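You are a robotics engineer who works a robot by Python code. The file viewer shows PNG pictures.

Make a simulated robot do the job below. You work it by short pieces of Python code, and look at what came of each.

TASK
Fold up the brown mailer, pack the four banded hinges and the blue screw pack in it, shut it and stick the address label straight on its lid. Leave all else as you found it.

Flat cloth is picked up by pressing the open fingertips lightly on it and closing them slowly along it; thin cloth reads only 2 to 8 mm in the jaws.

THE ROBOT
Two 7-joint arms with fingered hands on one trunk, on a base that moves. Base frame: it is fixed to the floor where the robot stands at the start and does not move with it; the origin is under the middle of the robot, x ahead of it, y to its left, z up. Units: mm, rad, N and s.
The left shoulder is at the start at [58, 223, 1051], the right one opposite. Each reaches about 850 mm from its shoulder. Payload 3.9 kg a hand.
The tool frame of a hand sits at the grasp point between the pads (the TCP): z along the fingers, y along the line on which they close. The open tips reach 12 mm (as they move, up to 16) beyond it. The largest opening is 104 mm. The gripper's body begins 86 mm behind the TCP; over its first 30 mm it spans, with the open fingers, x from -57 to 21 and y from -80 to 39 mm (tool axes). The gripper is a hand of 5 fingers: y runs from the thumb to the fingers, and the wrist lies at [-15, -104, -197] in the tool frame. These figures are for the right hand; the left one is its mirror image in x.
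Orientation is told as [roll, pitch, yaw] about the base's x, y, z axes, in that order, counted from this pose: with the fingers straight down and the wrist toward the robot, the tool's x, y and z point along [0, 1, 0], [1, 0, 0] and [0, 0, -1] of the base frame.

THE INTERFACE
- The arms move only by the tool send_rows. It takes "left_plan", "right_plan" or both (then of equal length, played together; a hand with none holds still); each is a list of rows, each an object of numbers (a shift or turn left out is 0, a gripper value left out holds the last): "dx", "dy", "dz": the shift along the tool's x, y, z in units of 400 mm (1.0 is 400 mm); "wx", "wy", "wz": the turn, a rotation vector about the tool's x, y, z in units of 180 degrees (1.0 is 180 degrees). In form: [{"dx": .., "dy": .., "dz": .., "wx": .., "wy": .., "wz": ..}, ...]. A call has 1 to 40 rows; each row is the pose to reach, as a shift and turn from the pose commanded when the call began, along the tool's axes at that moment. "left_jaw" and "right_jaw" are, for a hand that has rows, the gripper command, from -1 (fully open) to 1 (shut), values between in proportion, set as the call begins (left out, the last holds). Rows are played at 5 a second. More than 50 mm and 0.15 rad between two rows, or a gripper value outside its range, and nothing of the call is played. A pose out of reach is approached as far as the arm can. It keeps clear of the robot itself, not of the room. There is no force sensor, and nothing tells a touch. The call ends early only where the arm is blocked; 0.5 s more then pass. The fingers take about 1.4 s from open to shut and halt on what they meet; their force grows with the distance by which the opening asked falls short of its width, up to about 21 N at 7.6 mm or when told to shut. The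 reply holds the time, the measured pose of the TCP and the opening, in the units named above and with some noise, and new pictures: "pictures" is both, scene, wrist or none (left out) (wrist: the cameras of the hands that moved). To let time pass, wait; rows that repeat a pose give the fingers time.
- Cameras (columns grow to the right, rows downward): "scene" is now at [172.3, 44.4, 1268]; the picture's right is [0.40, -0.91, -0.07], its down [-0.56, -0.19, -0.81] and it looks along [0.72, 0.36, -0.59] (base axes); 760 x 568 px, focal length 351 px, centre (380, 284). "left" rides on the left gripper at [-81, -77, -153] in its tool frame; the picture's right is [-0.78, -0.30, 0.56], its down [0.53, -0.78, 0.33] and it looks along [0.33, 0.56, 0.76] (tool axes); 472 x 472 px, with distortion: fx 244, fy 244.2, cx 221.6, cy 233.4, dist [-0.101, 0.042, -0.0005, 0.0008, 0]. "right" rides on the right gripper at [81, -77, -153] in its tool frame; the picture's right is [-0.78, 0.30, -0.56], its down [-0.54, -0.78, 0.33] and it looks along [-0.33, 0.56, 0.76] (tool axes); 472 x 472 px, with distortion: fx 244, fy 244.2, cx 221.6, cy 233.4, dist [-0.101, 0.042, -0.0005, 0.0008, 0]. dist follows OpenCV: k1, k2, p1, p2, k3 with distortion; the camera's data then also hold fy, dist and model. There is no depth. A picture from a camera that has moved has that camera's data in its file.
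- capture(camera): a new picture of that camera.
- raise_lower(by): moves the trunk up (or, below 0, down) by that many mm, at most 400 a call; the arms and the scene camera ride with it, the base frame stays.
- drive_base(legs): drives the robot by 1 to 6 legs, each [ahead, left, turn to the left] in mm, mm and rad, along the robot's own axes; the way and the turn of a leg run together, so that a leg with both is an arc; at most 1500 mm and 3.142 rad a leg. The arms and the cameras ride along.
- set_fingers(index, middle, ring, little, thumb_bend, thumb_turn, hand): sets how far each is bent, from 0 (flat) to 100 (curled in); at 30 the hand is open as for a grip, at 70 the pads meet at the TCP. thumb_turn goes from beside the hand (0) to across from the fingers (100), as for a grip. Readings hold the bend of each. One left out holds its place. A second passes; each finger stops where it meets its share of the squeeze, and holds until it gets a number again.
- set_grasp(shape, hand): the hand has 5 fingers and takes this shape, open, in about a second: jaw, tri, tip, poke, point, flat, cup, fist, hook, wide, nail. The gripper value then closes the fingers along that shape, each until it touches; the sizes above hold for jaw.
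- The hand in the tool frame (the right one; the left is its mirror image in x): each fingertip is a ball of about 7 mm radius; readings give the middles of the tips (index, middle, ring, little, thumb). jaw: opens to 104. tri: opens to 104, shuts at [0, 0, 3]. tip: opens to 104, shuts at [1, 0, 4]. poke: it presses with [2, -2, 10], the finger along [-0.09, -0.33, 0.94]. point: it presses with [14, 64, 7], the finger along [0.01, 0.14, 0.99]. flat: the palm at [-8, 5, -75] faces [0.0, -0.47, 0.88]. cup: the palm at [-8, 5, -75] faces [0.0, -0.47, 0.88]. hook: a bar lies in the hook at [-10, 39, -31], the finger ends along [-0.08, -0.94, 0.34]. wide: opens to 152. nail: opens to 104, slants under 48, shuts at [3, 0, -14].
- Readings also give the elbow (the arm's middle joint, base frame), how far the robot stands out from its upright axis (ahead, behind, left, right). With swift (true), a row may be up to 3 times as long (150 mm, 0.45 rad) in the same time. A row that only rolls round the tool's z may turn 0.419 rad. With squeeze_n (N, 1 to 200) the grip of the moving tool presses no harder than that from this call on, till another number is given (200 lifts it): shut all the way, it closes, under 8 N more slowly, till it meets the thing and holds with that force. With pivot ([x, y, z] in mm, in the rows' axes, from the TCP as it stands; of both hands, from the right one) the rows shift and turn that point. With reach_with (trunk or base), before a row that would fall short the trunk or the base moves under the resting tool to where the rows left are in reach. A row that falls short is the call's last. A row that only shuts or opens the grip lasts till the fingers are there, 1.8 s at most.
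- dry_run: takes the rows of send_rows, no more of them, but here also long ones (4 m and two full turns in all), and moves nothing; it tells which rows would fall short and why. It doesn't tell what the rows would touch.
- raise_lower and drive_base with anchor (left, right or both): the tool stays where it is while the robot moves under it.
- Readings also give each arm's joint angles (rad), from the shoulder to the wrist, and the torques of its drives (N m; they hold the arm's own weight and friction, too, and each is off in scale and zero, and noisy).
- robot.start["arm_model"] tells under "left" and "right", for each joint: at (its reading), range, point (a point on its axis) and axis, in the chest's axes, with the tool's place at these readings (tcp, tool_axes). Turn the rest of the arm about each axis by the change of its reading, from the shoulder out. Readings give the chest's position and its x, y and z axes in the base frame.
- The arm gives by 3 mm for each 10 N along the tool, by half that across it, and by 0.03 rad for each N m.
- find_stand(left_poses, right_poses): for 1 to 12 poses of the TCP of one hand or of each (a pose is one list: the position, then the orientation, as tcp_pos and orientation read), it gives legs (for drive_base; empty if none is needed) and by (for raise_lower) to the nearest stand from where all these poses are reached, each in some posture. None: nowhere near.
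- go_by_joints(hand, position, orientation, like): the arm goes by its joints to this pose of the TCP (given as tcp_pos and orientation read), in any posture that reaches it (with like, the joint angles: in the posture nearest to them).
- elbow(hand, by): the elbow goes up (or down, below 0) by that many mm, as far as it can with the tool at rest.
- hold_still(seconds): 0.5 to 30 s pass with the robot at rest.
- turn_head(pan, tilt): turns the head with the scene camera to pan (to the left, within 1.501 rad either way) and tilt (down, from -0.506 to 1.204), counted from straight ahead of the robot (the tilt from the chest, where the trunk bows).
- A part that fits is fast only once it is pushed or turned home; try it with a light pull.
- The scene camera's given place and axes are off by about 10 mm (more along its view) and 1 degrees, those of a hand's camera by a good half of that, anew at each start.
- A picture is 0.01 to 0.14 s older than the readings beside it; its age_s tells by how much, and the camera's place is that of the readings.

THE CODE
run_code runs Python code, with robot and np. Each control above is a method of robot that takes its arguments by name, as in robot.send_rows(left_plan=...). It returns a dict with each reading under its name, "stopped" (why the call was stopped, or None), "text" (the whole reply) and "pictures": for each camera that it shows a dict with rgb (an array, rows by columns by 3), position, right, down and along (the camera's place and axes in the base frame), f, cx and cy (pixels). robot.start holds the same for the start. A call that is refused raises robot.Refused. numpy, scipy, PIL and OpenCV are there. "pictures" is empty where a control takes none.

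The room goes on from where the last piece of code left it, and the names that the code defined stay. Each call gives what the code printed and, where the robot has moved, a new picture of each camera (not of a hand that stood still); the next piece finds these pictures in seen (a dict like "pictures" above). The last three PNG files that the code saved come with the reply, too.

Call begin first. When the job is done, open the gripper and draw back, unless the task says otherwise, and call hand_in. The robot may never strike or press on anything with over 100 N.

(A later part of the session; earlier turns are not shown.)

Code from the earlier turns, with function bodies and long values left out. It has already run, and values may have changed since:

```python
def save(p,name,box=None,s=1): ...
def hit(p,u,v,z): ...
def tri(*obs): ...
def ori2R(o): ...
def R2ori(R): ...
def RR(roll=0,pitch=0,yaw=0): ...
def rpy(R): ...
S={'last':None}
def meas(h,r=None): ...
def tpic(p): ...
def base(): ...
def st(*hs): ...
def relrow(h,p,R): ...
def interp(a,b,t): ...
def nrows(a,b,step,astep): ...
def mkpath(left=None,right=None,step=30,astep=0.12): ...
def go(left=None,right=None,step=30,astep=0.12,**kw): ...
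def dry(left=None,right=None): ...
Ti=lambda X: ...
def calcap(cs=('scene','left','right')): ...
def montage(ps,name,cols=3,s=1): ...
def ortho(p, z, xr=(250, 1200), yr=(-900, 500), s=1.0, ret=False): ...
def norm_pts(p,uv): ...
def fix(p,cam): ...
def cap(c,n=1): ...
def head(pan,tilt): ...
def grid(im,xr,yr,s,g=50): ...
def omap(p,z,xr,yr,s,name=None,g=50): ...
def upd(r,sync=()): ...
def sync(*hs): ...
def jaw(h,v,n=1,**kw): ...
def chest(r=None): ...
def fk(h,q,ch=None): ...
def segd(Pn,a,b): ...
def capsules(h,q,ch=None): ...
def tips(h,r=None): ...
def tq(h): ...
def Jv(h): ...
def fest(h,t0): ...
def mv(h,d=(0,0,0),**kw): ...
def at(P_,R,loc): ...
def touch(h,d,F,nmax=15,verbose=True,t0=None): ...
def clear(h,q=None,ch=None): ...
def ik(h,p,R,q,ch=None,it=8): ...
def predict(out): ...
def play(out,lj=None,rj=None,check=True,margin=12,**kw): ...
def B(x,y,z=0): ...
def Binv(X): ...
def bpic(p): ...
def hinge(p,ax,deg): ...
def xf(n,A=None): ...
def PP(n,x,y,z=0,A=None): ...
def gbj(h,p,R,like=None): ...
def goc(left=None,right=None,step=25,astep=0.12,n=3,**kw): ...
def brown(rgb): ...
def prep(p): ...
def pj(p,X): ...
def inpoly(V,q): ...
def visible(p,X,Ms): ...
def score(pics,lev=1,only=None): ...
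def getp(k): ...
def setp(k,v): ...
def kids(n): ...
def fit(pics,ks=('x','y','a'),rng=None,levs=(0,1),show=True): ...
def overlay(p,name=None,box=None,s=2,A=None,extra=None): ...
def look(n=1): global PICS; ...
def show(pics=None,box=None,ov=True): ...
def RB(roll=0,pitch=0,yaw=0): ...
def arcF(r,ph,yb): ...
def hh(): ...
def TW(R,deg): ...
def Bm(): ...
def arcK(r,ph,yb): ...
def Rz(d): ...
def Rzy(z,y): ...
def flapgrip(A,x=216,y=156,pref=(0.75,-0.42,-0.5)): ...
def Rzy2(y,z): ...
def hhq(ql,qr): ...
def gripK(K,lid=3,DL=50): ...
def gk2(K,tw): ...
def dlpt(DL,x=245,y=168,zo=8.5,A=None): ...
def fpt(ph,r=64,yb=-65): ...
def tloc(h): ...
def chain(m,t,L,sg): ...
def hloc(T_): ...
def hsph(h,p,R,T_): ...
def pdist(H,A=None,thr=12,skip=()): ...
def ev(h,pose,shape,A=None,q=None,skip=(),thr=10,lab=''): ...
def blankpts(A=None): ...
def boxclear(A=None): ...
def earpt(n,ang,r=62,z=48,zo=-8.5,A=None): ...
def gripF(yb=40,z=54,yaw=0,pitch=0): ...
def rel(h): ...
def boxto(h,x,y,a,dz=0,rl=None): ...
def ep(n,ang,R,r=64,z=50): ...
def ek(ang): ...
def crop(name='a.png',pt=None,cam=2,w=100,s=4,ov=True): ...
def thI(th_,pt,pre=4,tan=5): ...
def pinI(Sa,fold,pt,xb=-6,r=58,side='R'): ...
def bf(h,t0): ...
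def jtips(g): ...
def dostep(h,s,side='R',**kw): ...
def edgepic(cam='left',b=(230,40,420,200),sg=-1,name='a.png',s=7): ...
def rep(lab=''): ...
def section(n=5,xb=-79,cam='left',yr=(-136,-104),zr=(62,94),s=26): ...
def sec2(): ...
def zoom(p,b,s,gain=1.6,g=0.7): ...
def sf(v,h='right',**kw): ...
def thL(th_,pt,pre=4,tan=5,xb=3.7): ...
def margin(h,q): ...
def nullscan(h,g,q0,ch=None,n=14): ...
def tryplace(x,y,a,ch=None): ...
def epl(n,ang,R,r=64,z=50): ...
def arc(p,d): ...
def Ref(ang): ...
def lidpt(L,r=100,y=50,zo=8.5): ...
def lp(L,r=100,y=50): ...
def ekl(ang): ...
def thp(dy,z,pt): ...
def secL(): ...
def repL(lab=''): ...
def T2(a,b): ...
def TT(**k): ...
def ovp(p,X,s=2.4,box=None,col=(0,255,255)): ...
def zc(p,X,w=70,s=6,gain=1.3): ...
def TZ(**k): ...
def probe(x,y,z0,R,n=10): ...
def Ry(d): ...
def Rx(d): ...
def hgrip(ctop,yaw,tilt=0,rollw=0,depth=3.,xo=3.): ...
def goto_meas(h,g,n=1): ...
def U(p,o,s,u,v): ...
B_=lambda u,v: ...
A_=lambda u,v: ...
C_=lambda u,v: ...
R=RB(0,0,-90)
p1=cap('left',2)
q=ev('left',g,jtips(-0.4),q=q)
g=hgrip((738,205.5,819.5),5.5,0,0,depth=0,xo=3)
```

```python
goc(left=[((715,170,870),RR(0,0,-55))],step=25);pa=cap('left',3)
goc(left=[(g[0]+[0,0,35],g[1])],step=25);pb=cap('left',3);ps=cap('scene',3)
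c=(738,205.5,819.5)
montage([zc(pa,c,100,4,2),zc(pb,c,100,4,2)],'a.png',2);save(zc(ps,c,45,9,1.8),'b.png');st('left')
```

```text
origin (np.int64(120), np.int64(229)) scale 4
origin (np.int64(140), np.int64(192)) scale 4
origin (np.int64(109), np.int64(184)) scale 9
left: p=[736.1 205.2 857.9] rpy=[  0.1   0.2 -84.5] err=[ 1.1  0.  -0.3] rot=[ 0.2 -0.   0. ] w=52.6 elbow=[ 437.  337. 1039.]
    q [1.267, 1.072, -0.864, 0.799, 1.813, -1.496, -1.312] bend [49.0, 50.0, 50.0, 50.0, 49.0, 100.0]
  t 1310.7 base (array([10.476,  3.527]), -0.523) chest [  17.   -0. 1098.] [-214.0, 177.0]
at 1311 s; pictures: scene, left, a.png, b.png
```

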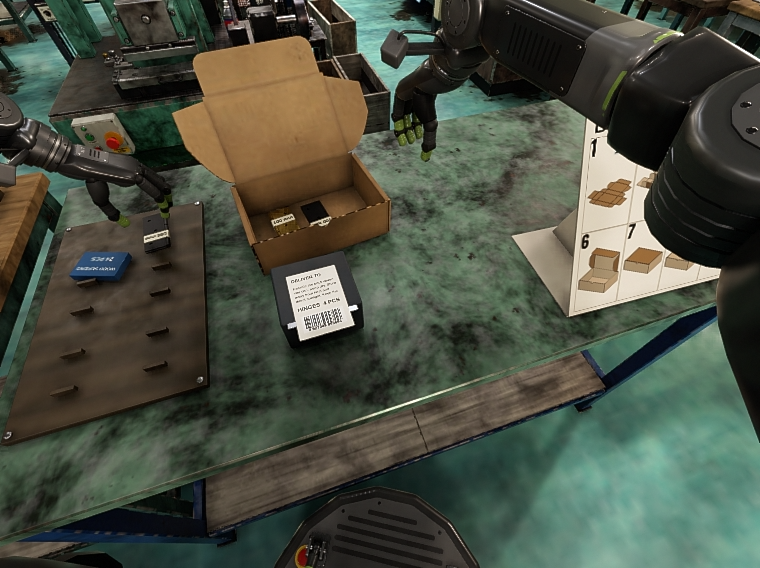

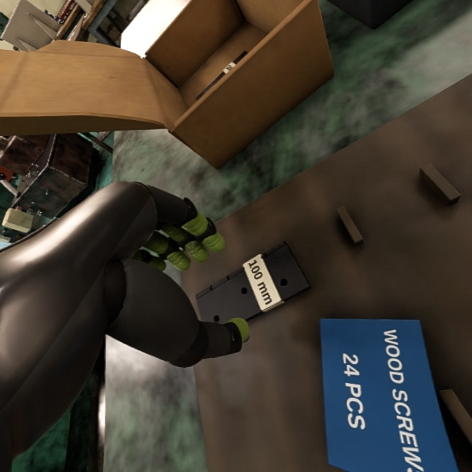

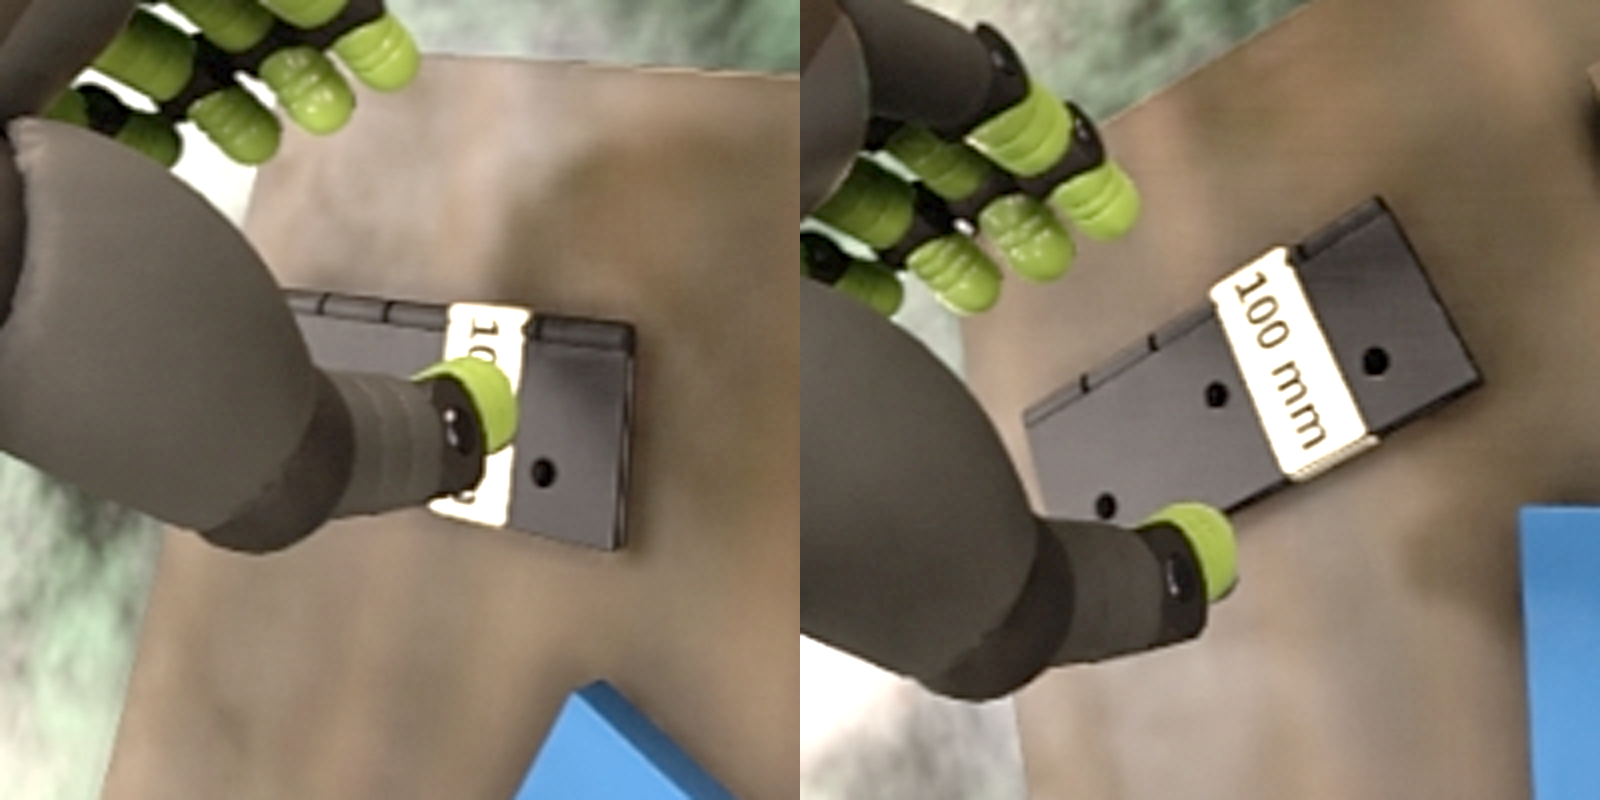

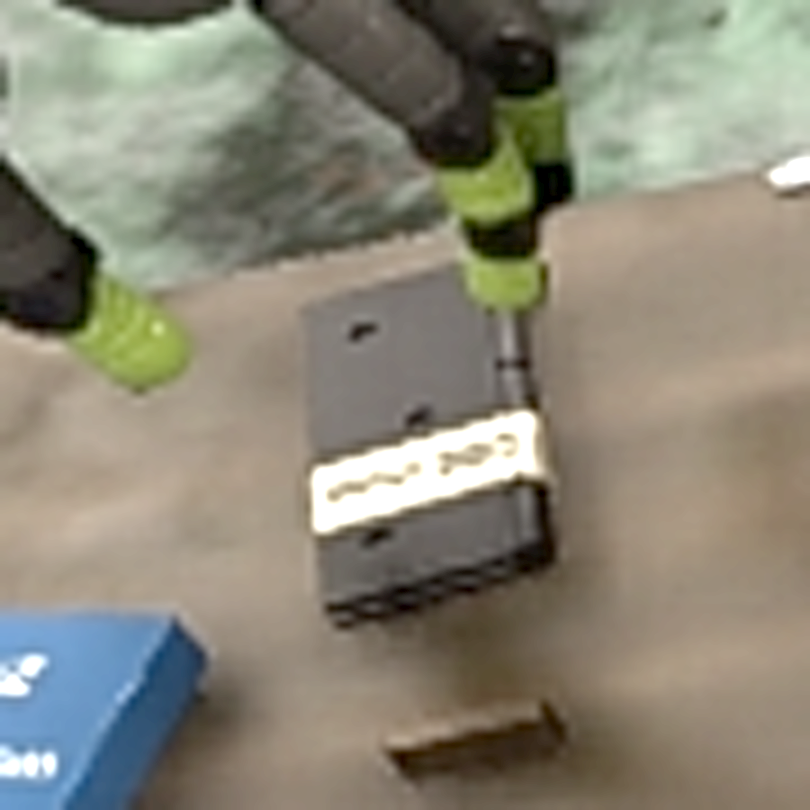

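```python
A_=lambda u,v:U(pa,(120,229),4,u,v);B_=lambda u,v:U(pb,(140,192),4,u-800,v);C_=lambda u,v:U(ps,(109,184),9,u,v)
print(tri(A_(542,472),B_(1375,361)),tri(A_(542,472),B_(1375,361),C_(374,537)))
print(tri(B_(1216,394),C_(417,416)),tri(B_(1105,506),C_(362,331)))
hs=[hit(*B_(*u),818) for u in [(1375,361),(1216,394),(1105,506)]];print(np.round(hs,1),np.degrees(np.arctan2(*(hs[2]-hs[0])[1::-1])))
print(np.round([hit(*B_(*u),818) for u in [(1376,197),(1478,378),(1024,413)]],1))
```

```text
(array([700.707, 210.985, 819.113]), [0.5, 0.5]) (array([700.539, 211.083, 819.513]), [0.6, 0.5, 0.1])
(array([734.705, 204.525, 819.724]), [0.5, 0.5]) (array([767.676, 217.687, 819.007]), [0.4, 0.4])
[[700.5 210.9 818. ]
 [735.1 204.3 818. ]
 [767.9 217.7 818. ]] 5.797229480962742
[[688.6 179.7 818. ]
 [683.5 221.3 818. ]
 [785.1 190.2 818. ]]
at 1311 s; pictures: none, as the robot has not moved
```

```python
g=hgrip((734.8,205.4,820.5),5.8,0,-1.0,depth=0,xo=3)
goto_meas('left',(g[0]+[0,0,6],g[1]));t0=tq('left');print(tips('left').round(1))
for i in range(8):
    mv('left',(0,0,-1.2),check=False);f=fest('left',t0);print(tips('left')[:,2].round(1),f.round(1))
    if f[2]>2.0: break
p0=cap('left',2);save(zoom(p0,(100,100,380,380),3,1.8),'a.png');st('left')
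```

```text
[[728.6 172.1 827. ]
 [746.1 173.8 827. ]
 [762.9 175.2 830.3]
 [777.2 174.1 842.7]
 [728.3 239.1 827.2]]
[824.1 824.1 827.4 839.8 824.3] [-0.   0.3  1.1]
[823.9 823.9 827.2 839.6 824.1] [-0.2  0.3 -0.6]
[822.  822.  825.3 837.7 822.2] [ 0.2 -0.6 -0.1]
[822.  822.  825.3 837.7 822.2] [ 0.1 -0.3 -0.9]
[821.6 821.6 824.9 837.3 822.3] [-0.  -0.3  0.9]
[821.  821.  824.3 836.7 821.2] [-1.1 -0.3  2. ]
left: p=[733.4 205.3 824.6] rpy=[ -0.1  -0.7 -83.9] err=[1.6 0.1 1.6] rot=[0.2 0.1 0.3] w=52.6 elbow=[ 432.  339. 1024.]
    q [1.175, 1.066, -0.84, 0.796, 1.847, -1.433, -1.349] bend [49.0, 50.0, 50.0, 50.0, 50.0, 100.0]
  t 1316.1 base (array([10.476,  3.527]), -0.523) chest [  16.   -0. 1098.] [-214.0, 177.0]
at 1316 s; pictures: scene, left, a.png
```

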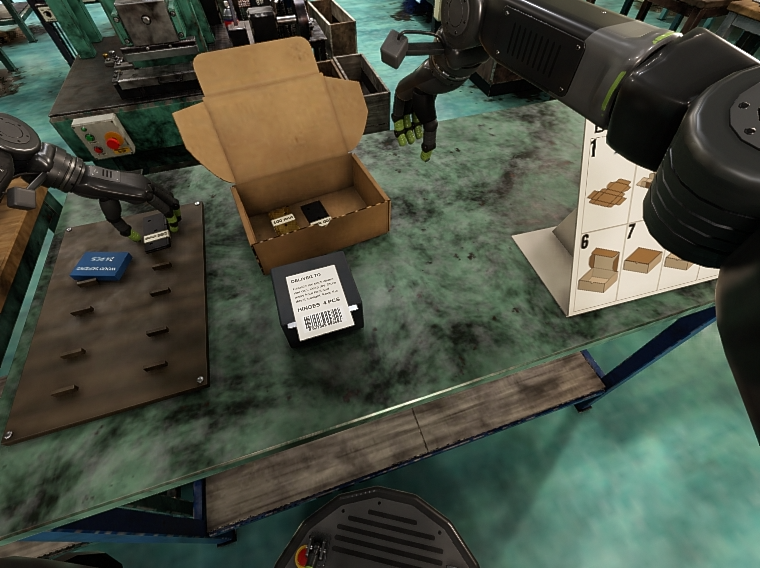

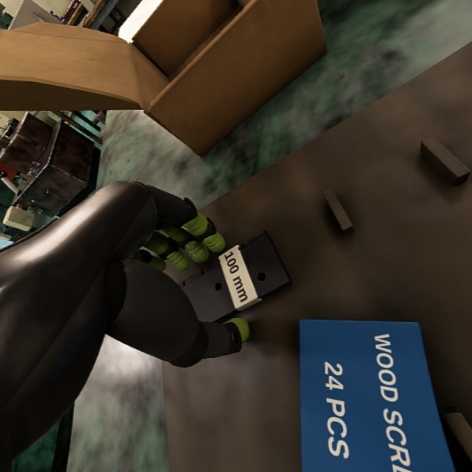

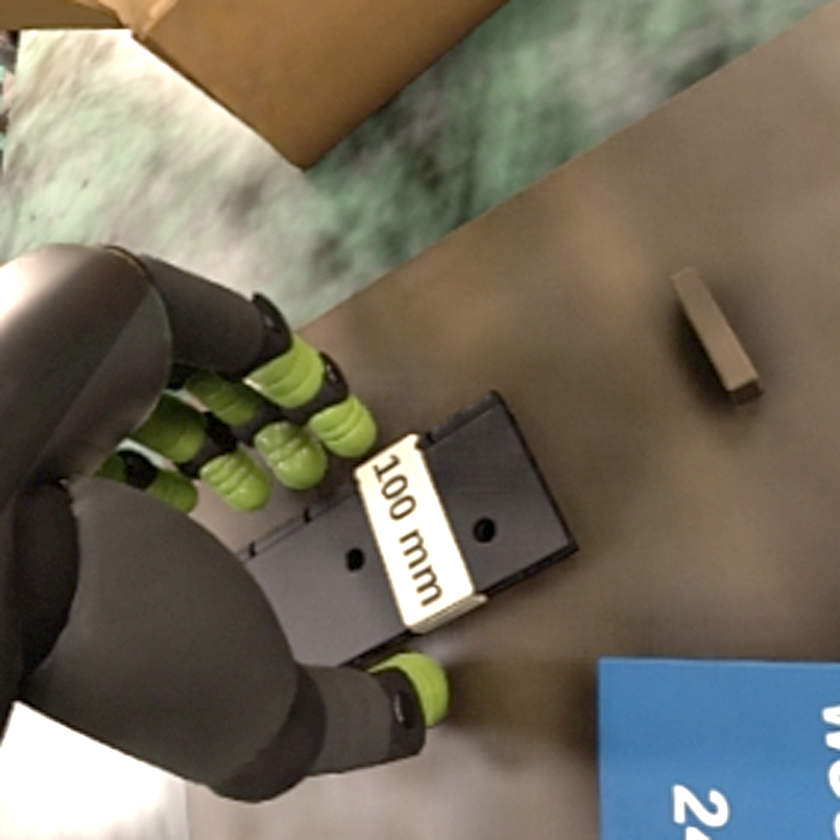

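```python
w=jaw('left',1,2,squeeze_n=6);print(w,S['last']['left_fingertips'],tips('left')[:,2].round(1),fest('left',t0).round(1))
if w>35:
    w=jaw('left',1,2,squeeze_n=9);print(w,S['last']['left_fingertips'],tips('left')[:,2].round(1))
    for i in range(3):
        if w>33:
            mv('left',(0,0,3),step=3);w=S['last']['left_width'];print(w,fest('left',t0).round(1),tips('left')[:,2].round(1))
p2=cap('left',2);montage([zoom(p0,(100,100,380,380),3,1.8),zoom(p2,(100,100,380,380),3,1.8)],'a.png',2);ps=cap('scene',3);save(zc(ps,c,45,9,1.8),'b.png')
```

```text
41.6 [[-6.2, 26.6, 4.8], [10.5, 28.5, 3.8], [27.8, 24.3, 0.7], [41.5, 24.5, -12.0], [-0.4, -31.2, 3.0]] [820.1 821.2 824.2 836.9 821.2] [-0.3  0.4  3.3]
37.3 [[-6.4, 25.4, 4.3], [11.2, 24.3, 4.1], [28.3, 23.7, 0.6], [42.1, 22.6, -11.5], [-0.1, -29.6, 2.7]] [820.7 820.9 824.4 836.5 821.6]
32.8 [1.5 0.7 3.8] [825.5 826.2 829.7 841.  826.8]
origin (np.int64(109), np.int64(184)) scale 9
at 1319 s; pictures: scene, left, a.png, b.png
```

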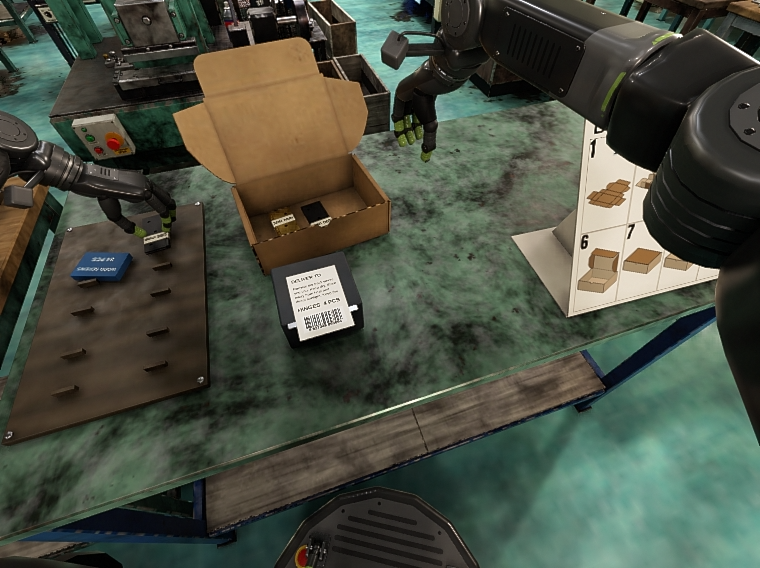

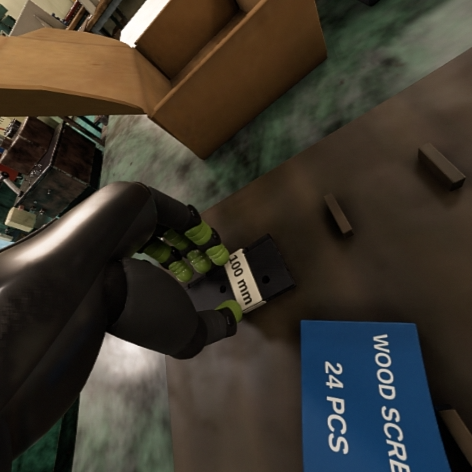

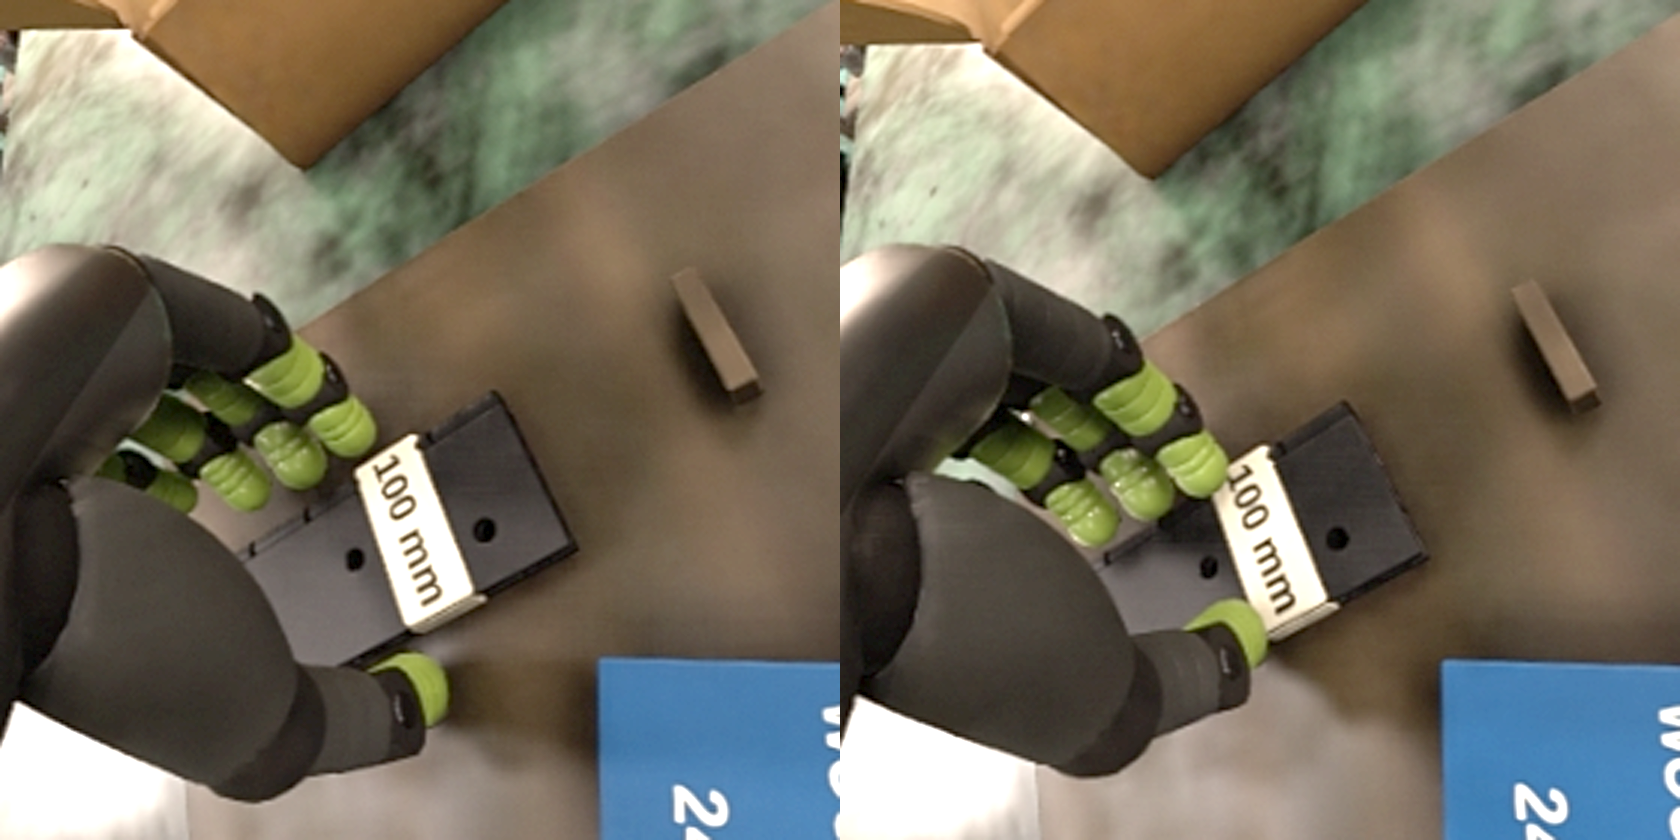

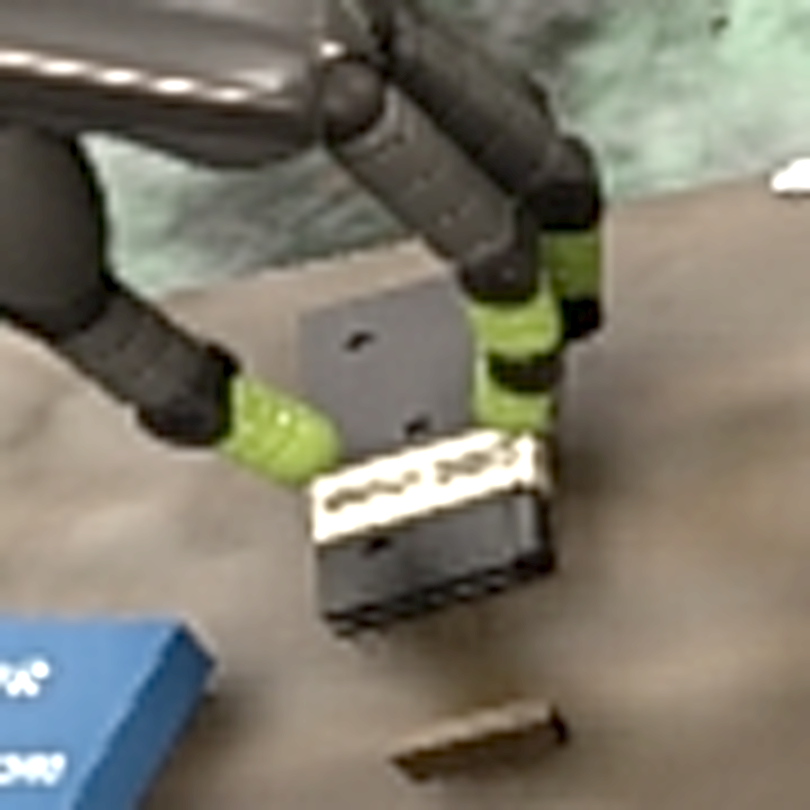

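```python
print(jaw('left',-0.1,2));mv('left',(0,0,35),step=15)
upd(robot.set_grasp(shape='nail',hand='left'),());print(S['last']['left_width'],S['last']['left_fingertips'])
for v in (0.0,0.08,0.2,0.4):
    print(v,jaw('left',v,4),S['last']['left_fingertips'],S['last']['left_bend'])
print(jaw('left',0.02,4),S['last']['left_fingertips'])
p0=cap('left',2);save(zoom(p0,(100,100,380,380),3,1.8),'a.png');ps=cap('scene',3);save(zc(ps,(738,205,845),45,9,1.8),'b.png');st('left')
```

```text
56.9
97.3 [[-0.6, 58.3, 1.5], [9.4, -3.1, -45.1], [25.0, -7.7, -50.2], [36.1, -9.2, -56.5], [0.6, -58.5, 2.1]]
0.0 52.3 [[0.1, 32.1, -10.2], [9.2, -4.4, -47.3], [25.5, -6.4, -55.2], [36.9, -8.2, -62.1], [0.1, -33.9, -11.8]] [57.0, 93.0, 95.0, 96.0, 38.0, 100.0]
0.08 47.5 [[-1.0, 31.2, -14.2], [9.2, -4.4, -47.3], [25.5, -6.4, -55.2], [36.9, -8.2, -62.1], [-0.5, -31.9, -14.3]] [60.0, 93.0, 95.0, 96.0, 39.0, 100.0]
0.2 41.8 [[-2.2, 27.8, -14.2], [9.2, -4.4, -47.3], [25.5, -6.4, -55.2], [36.9, -8.2, -62.1], [-0.6, -29.2, -14.8]] [63.0, 93.0, 95.0, 96.0, 42.0, 100.0]
0.4 32.1 [[-1.9, 22.9, -15.2], [9.2, -4.4, -47.3], [25.5, -6.4, -55.2], [36.0, -8.7, -62.3], [-2.0, -23.5, -15.0]] [70.0, 93.0, 95.0, 96.0, 50.0, 100.0]
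50.9 [[-0.7, 32.1, -12.4], [9.2, -4.4, -47.3], [25.5, -6.4, -55.2], [36.0, -8.7, -62.3], [0.0, -33.2, -13.4]]
origin (np.int64(102), np.int64(174)) scale 9
left: p=[732.6 204.2 862.2] rpy=[ -0.1  -0.8 -84.1] err=[ 0.8 -0.9  1.2] rot=[0.2 0.1 0.1] w=50.9 elbow=[ 430.  347. 1041.]
    q [1.257, 1.096, -0.878, 0.833, 1.855, -1.478, -1.297] bend [57.0, 93.0, 95.0, 96.0, 38.0, 100.0]
  t 1331.2 base (array([10.476,  3.527]), -0.523) chest [  17.   -0. 1099.] [-214.0, 177.0]
at 1331 s; pictures: scene, left, a.png, b.png
```

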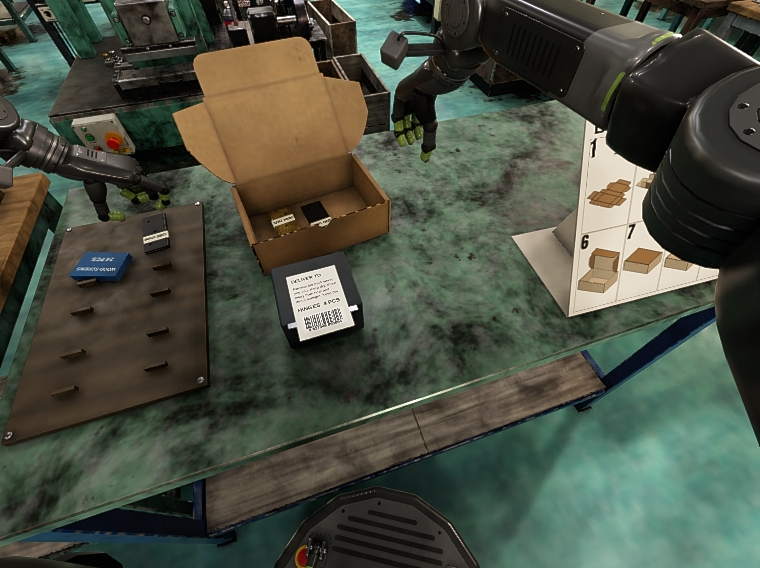

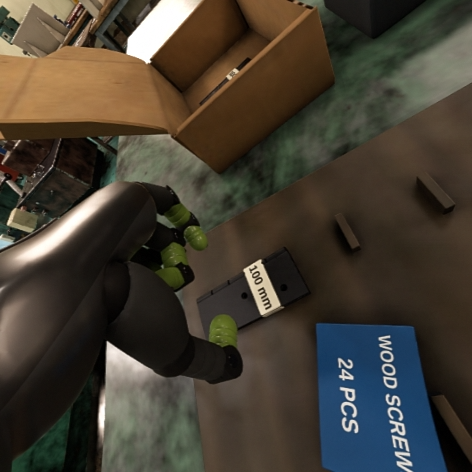

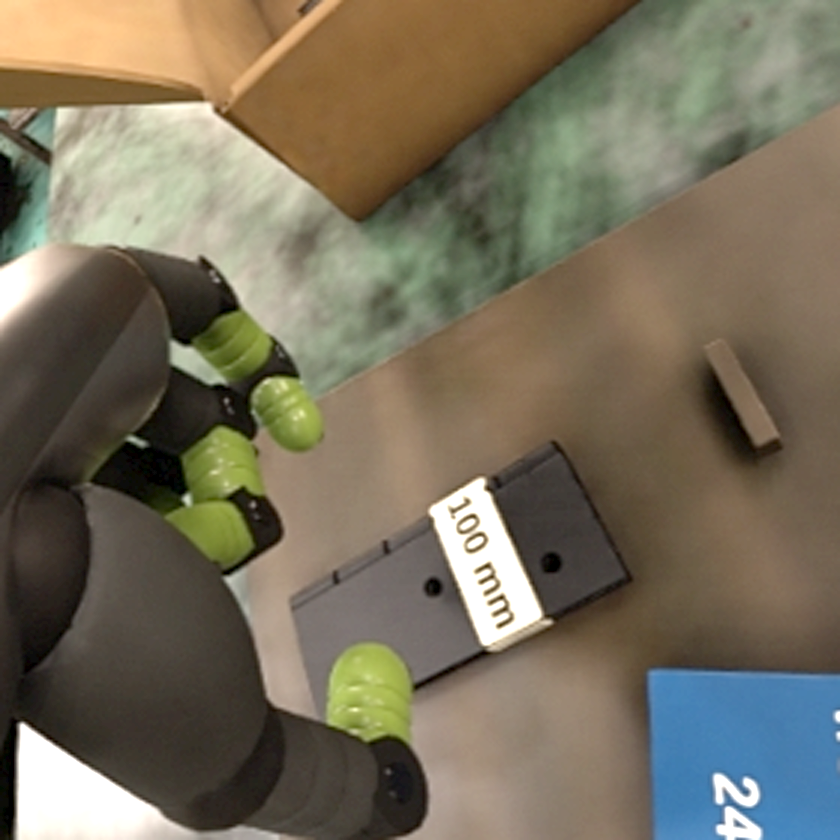

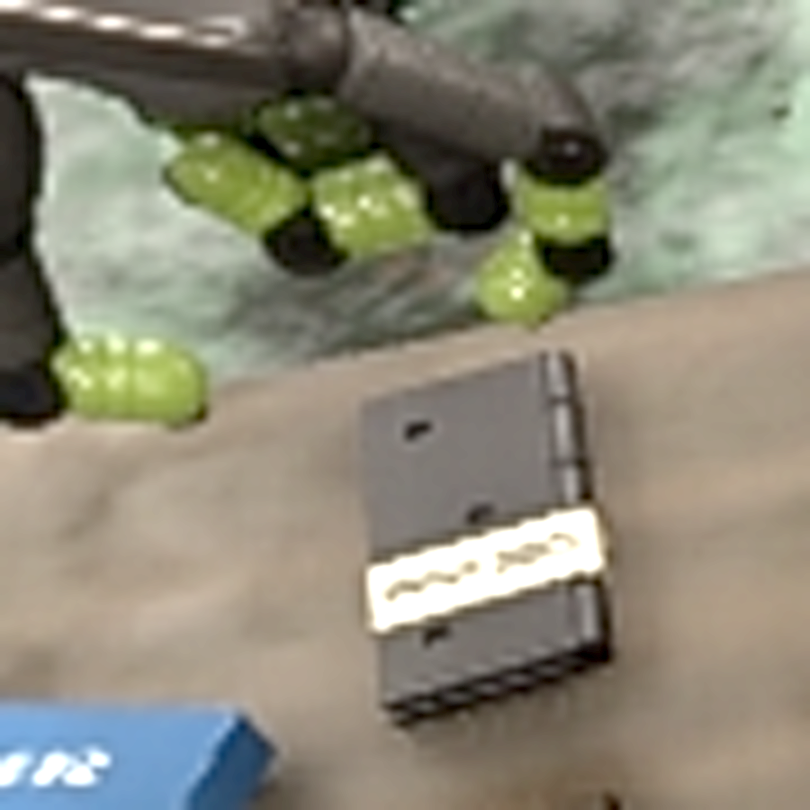

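```python
A_=lambda u,v:U(p0,(100,100),3,u,v)
P_=np.array([hit(*A_(*u),819.3) for u in [(551,562),(432,587),(556,442),(630,577),(291,600)]]);print(P_.round(1))
ax=(P_[4]-P_[2]);yaw=np.degrees(np.arctan2(ax[1],ax[0]));c=(P_[3]+P_[4])/2;print(yaw,c)
R=Rz(5.8)@RR(0,0,-90);NL=np.array([-0.4,-0.5,-13.])
g=at((734.8,205.0,821),R,NL)
goto_meas('left',(g[0]+[0,0,16],g[1]));t0=tq('left');print(tips('left')[[0,4]].round(1))
p0=cap('left',2);save(zoom(p0,(100,100,380,380),3,1.8),'a.png');ps=cap('scene',3);save(zc(ps,(738,205,825),45,9,1.8),'b.png');st('left')
```

```text
[[697.9 212.9 819.3]
 [732.8 207.  819.3]
 [685.6 182.7 819.3]
 [680.4 223.7 819.3]
 [782.1 193.7 819.3]]
6.518214579224743 [731.24  208.713 819.3  ]
[[738.7 172.8 834.6]
 [732.7 237.8 835.8]]
origin (np.int64(108), np.int64(182)) scale 9
left: p=[736.1 204.8 822.3] rpy=[  0.2   0.1 -84.1] err=[ 0.6 -0.5 -0.5] rot=[ 0.1 -0.2  0.1] w=50.9 elbow=[ 436.  338. 1025.]
    q [1.197, 1.058, -0.873, 0.78, 1.845, -1.428, -1.356] bend [57.0, 93.0, 95.0, 96.0, 38.0, 100.0]
  t 1334.3 base (array([10.476,  3.527]), -0.523) chest [  17.   -0. 1099.] [-214.0, 177.0]
at 1334 s; pictures: scene, left, a.png, b.png
```

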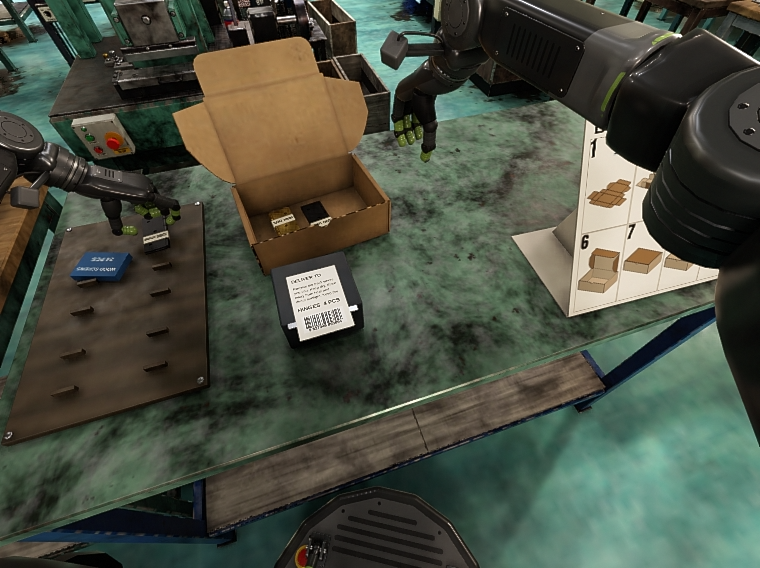

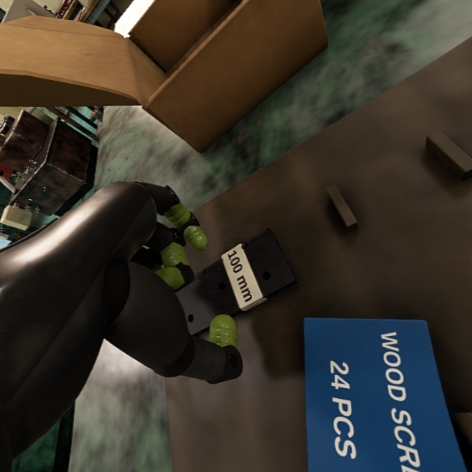

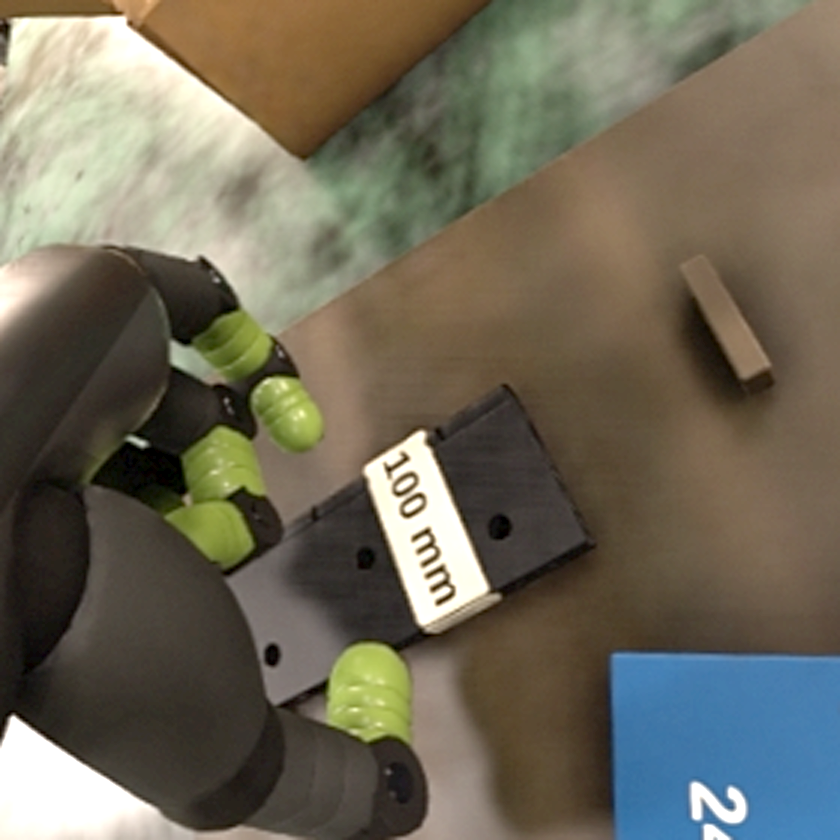

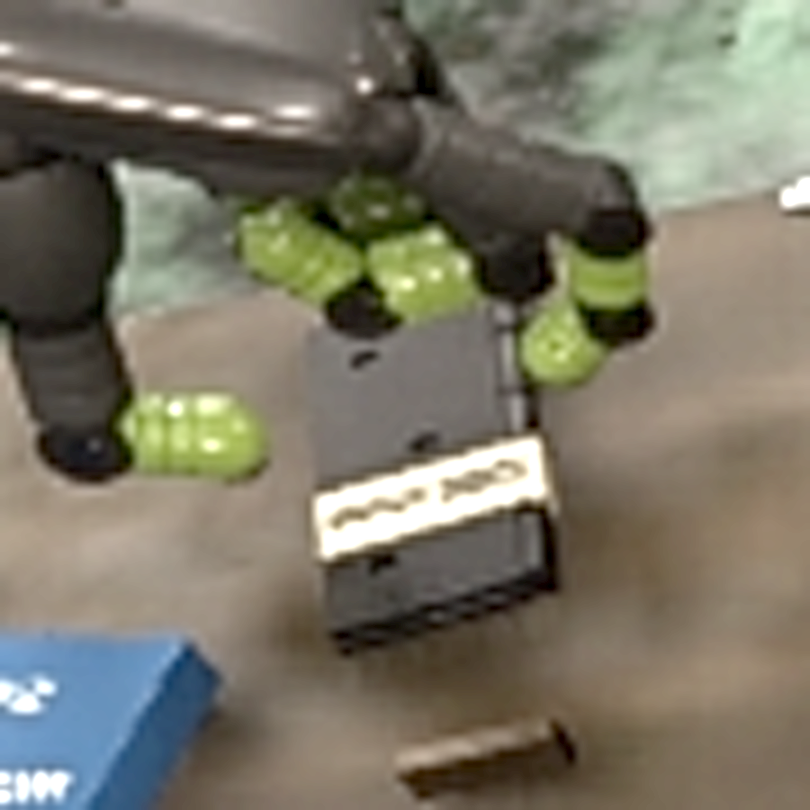

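```python
A_=lambda u,v:U(p0,(100,100),3,u,v);C_=lambda u,v:U(ps,(108,182),9,u,v)
for z in (819.3,817.5): print(np.array([hit(*A_(*u),z) for u in [(499,526),(366,558),(272,654),(505,385),(592,543)]]).round(1))
print(tri(A_(499,526),C_(380,563)),tri(A_(366,558),C_(425,441)),tri(A_(272,654),C_(366,360)))
print((pj(p0,tips('left')[[0,4]])-100)*3+1,(pj(ps,tips('left')[[0,4]])-[108,182])*9+4)
```

```text
[[698.  212.8 819.3]
 [732.  207.1 819.3]
 [764.2 220.3 819.3]
 [686.1 182.5 819.3]
 [680.5 223.9 819.3]]
[[698.6 212.2 817.5]
 [733.  206.3 817.5]
 [765.7 219.7 817.5]
 [686.6 181.5 817.5]
 [680.9 223.4 817.5]]
(array([698.476, 212.409, 819.476]), [0.7, 0.7]) (array([733.783, 205.823, 818.513]), [1.3, 1.3]) (array([766.1  , 219.467, 818.088]), [0.7, 0.7])
[[281.273 427.167]
 [349.181 687.855]] [[550.91  341.408]
 [215.799 426.229]]
at 1334 s; pictures: none, as the robot has not moved
```

```python
ai=hit(*A_(298,424),834.6);at_=hit(*A_(368,682),835.8);hc=(hit(*A_(499,526),819.3)+hit(*A_(272,654),819.3))/2;h2=hit(*A_(366,558),819.3)
print(ai.round(1),at_.round(1),((ai+at_)/2).round(1),hc.round(1),h2.round(1))
cen=np.array([732.3,207.8]);d=cen-((ai+at_)/2)[:2];print(d)
```

```text
[733.6 174.4 834.6] [728.  237.9 835.8] [730.8 206.2 835.2] [731.1 216.6 819.3] [732.  207.1 819.3]
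[1.481 1.64 ]
at 1334 s; pictures: none, as the robot has not moved
```

```python
mv('left',(1.0,1.5,-8),step=4,check=False)
t0=tq('left')
for i in range(9):
    mv('left',(0,0,-1.2),check=False);f=fest('left',t0);print(tips('left')[[0,4]].round(1).tolist(),f.round(1))
    if f[2]>2.5: break
p0=cap('left',2);save(zoom(p0,(100,100,380,380),3,1.8),'a.png');ps=cap('scene',3);save(zc(ps,(738,205,825),45,9,1.8),'b.png');st('left')
```

```text
[[738.7, 175.7, 826.9], [732.7, 240.8, 828.1]] [-0.4  0.1 -0.6]
[[739.0, 175.3, 825.1], [733.0, 240.4, 826.3]] [-0.4  0.4  0. ]
[[738.9, 176.0, 822.8], [732.9, 241.0, 824.0]] [-0.4  0.6  0.3]
[[738.5, 175.0, 821.5], [732.5, 240.0, 822.7]] [-0.5  0.6  0.5]
[[738.9, 174.8, 820.9], [732.9, 239.8, 822.1]] [-0.3  0.4 -0.4]
  low clearance left [622 256  24]
[[739.1, 174.7, 820.7], [733.1, 239.7, 821.9]] [-0.4  0.5  0.4]
  low clearance left [624 256  22]
[[740.1, 174.4, 821.2], [733.9, 239.4, 822.2]] [-0.7  0.1  2.9]
origin (np.int64(108), np.int64(182)) scale 9
left: p=[737.4 206.4 808.8] rpy=[  0.2   0.  -84. ] err=[ 1.  -0.3  2.4] rot=[ 0.  -0.2  0.2] w=50.5 elbow=[ 435.  332. 1021.]
    q [1.178, 1.038, -0.866, 0.737, 1.847, -1.415, -1.393] bend [58.0, 93.0, 95.0, 96.0, 38.0, 100.0]
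  t 1339.1 base (array([10.476,  3.527]), -0.523) chest [  17.    2. 1098.] [-214.0, 177.0]
at 1339 s; pictures: scene, left, a.png, b.png
```

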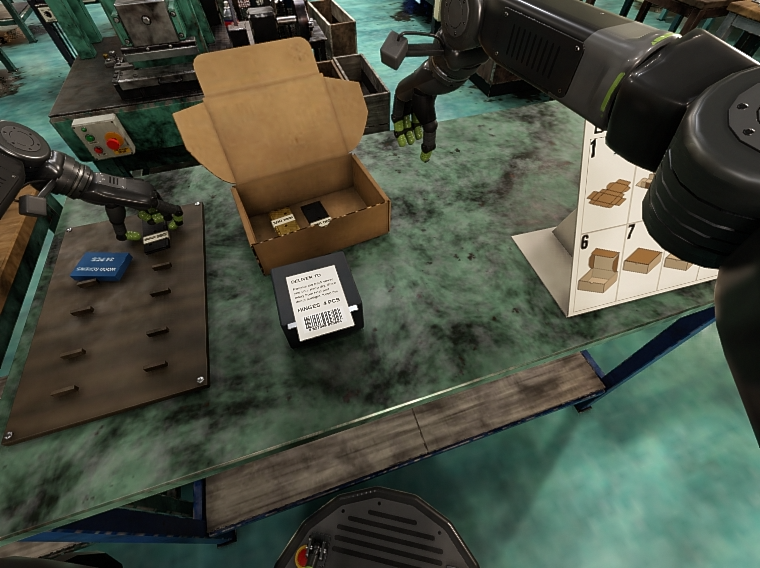

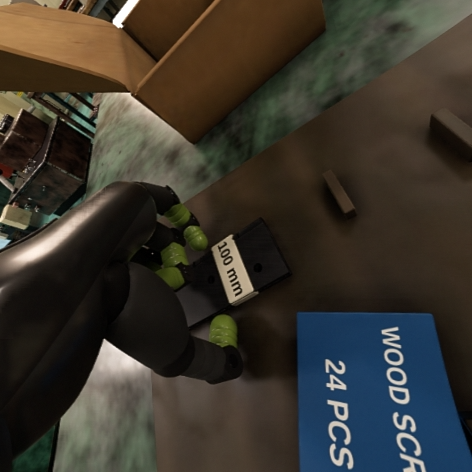

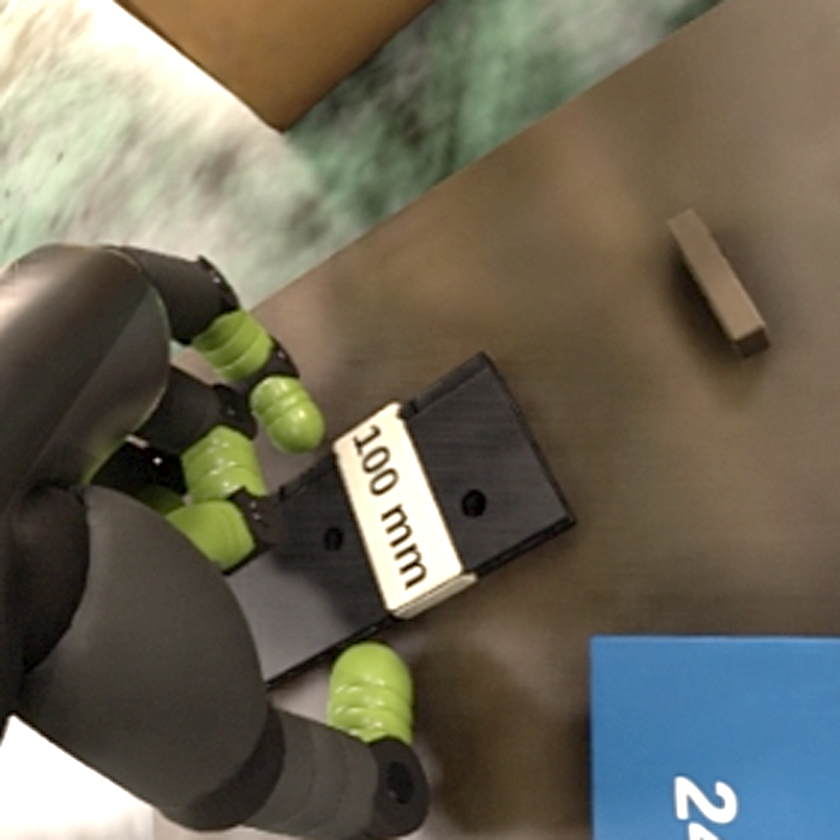

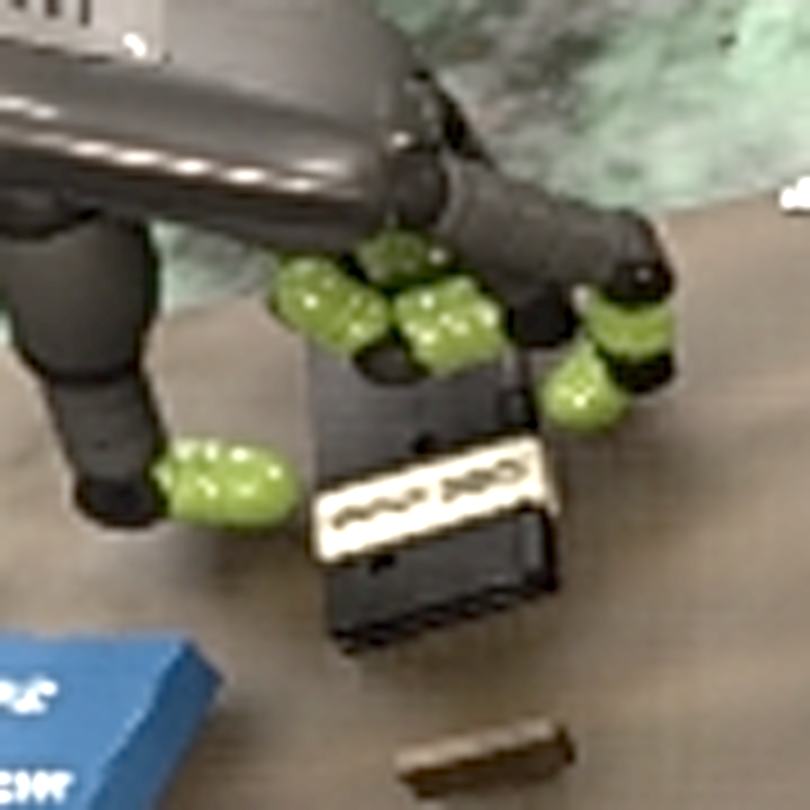

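```python
mv('left',(0,0,-1.8),check=False);print(fest('left',t0).round(1),tips('left')[[0,4]].round(1).tolist())
w=jaw('left',1,2,squeeze_n=5);print(w,S['last']['left_fingertips'],tips('left')[[0,4]].round(1).tolist(),fest('left',t0).round(1))
p1=cap('left',2)
mv('left',(0,0,8),step=8,check=False);w=S['last']['left_width'];print(w,fest('left',t0).round(1),tips('left')[[0,4]].round(1).tolist())
p2=cap('left',2);montage([zoom(p1,(100,100,380,380),3,1.8),zoom(p2,(100,100,380,380),3,1.8)],'a.png',2);ps=cap('scene',3);save(zc(ps,(738,205,825),45,9,1.8),'b.png')
```

```text
low clearance left [624 256  21]
[0.7 0.8 4.6] [[740.0, 174.7, 821.0], [733.8, 239.7, 821.8]]
  low clearance left [623 256  20]
41.7 [[-1.4, 26.8, -13.7], [8.7, -3.8, -49.3], [25.2, -6.9, -57.3], [35.8, -7.5, -63.5], [-1.7, -28.2, -15.2]] [[737.9, 179.9, 819.0], [731.9, 234.6, 820.5]] [-0.9  0.3  1.2]
40.3 [-0.3  0.2 -2.3] [[737.5, 180.3, 826.0], [731.4, 235.0, 827.5]]
origin (np.int64(108), np.int64(182)) scale 9
at 1341 s; pictures: scene, left, a.png, b.png
```

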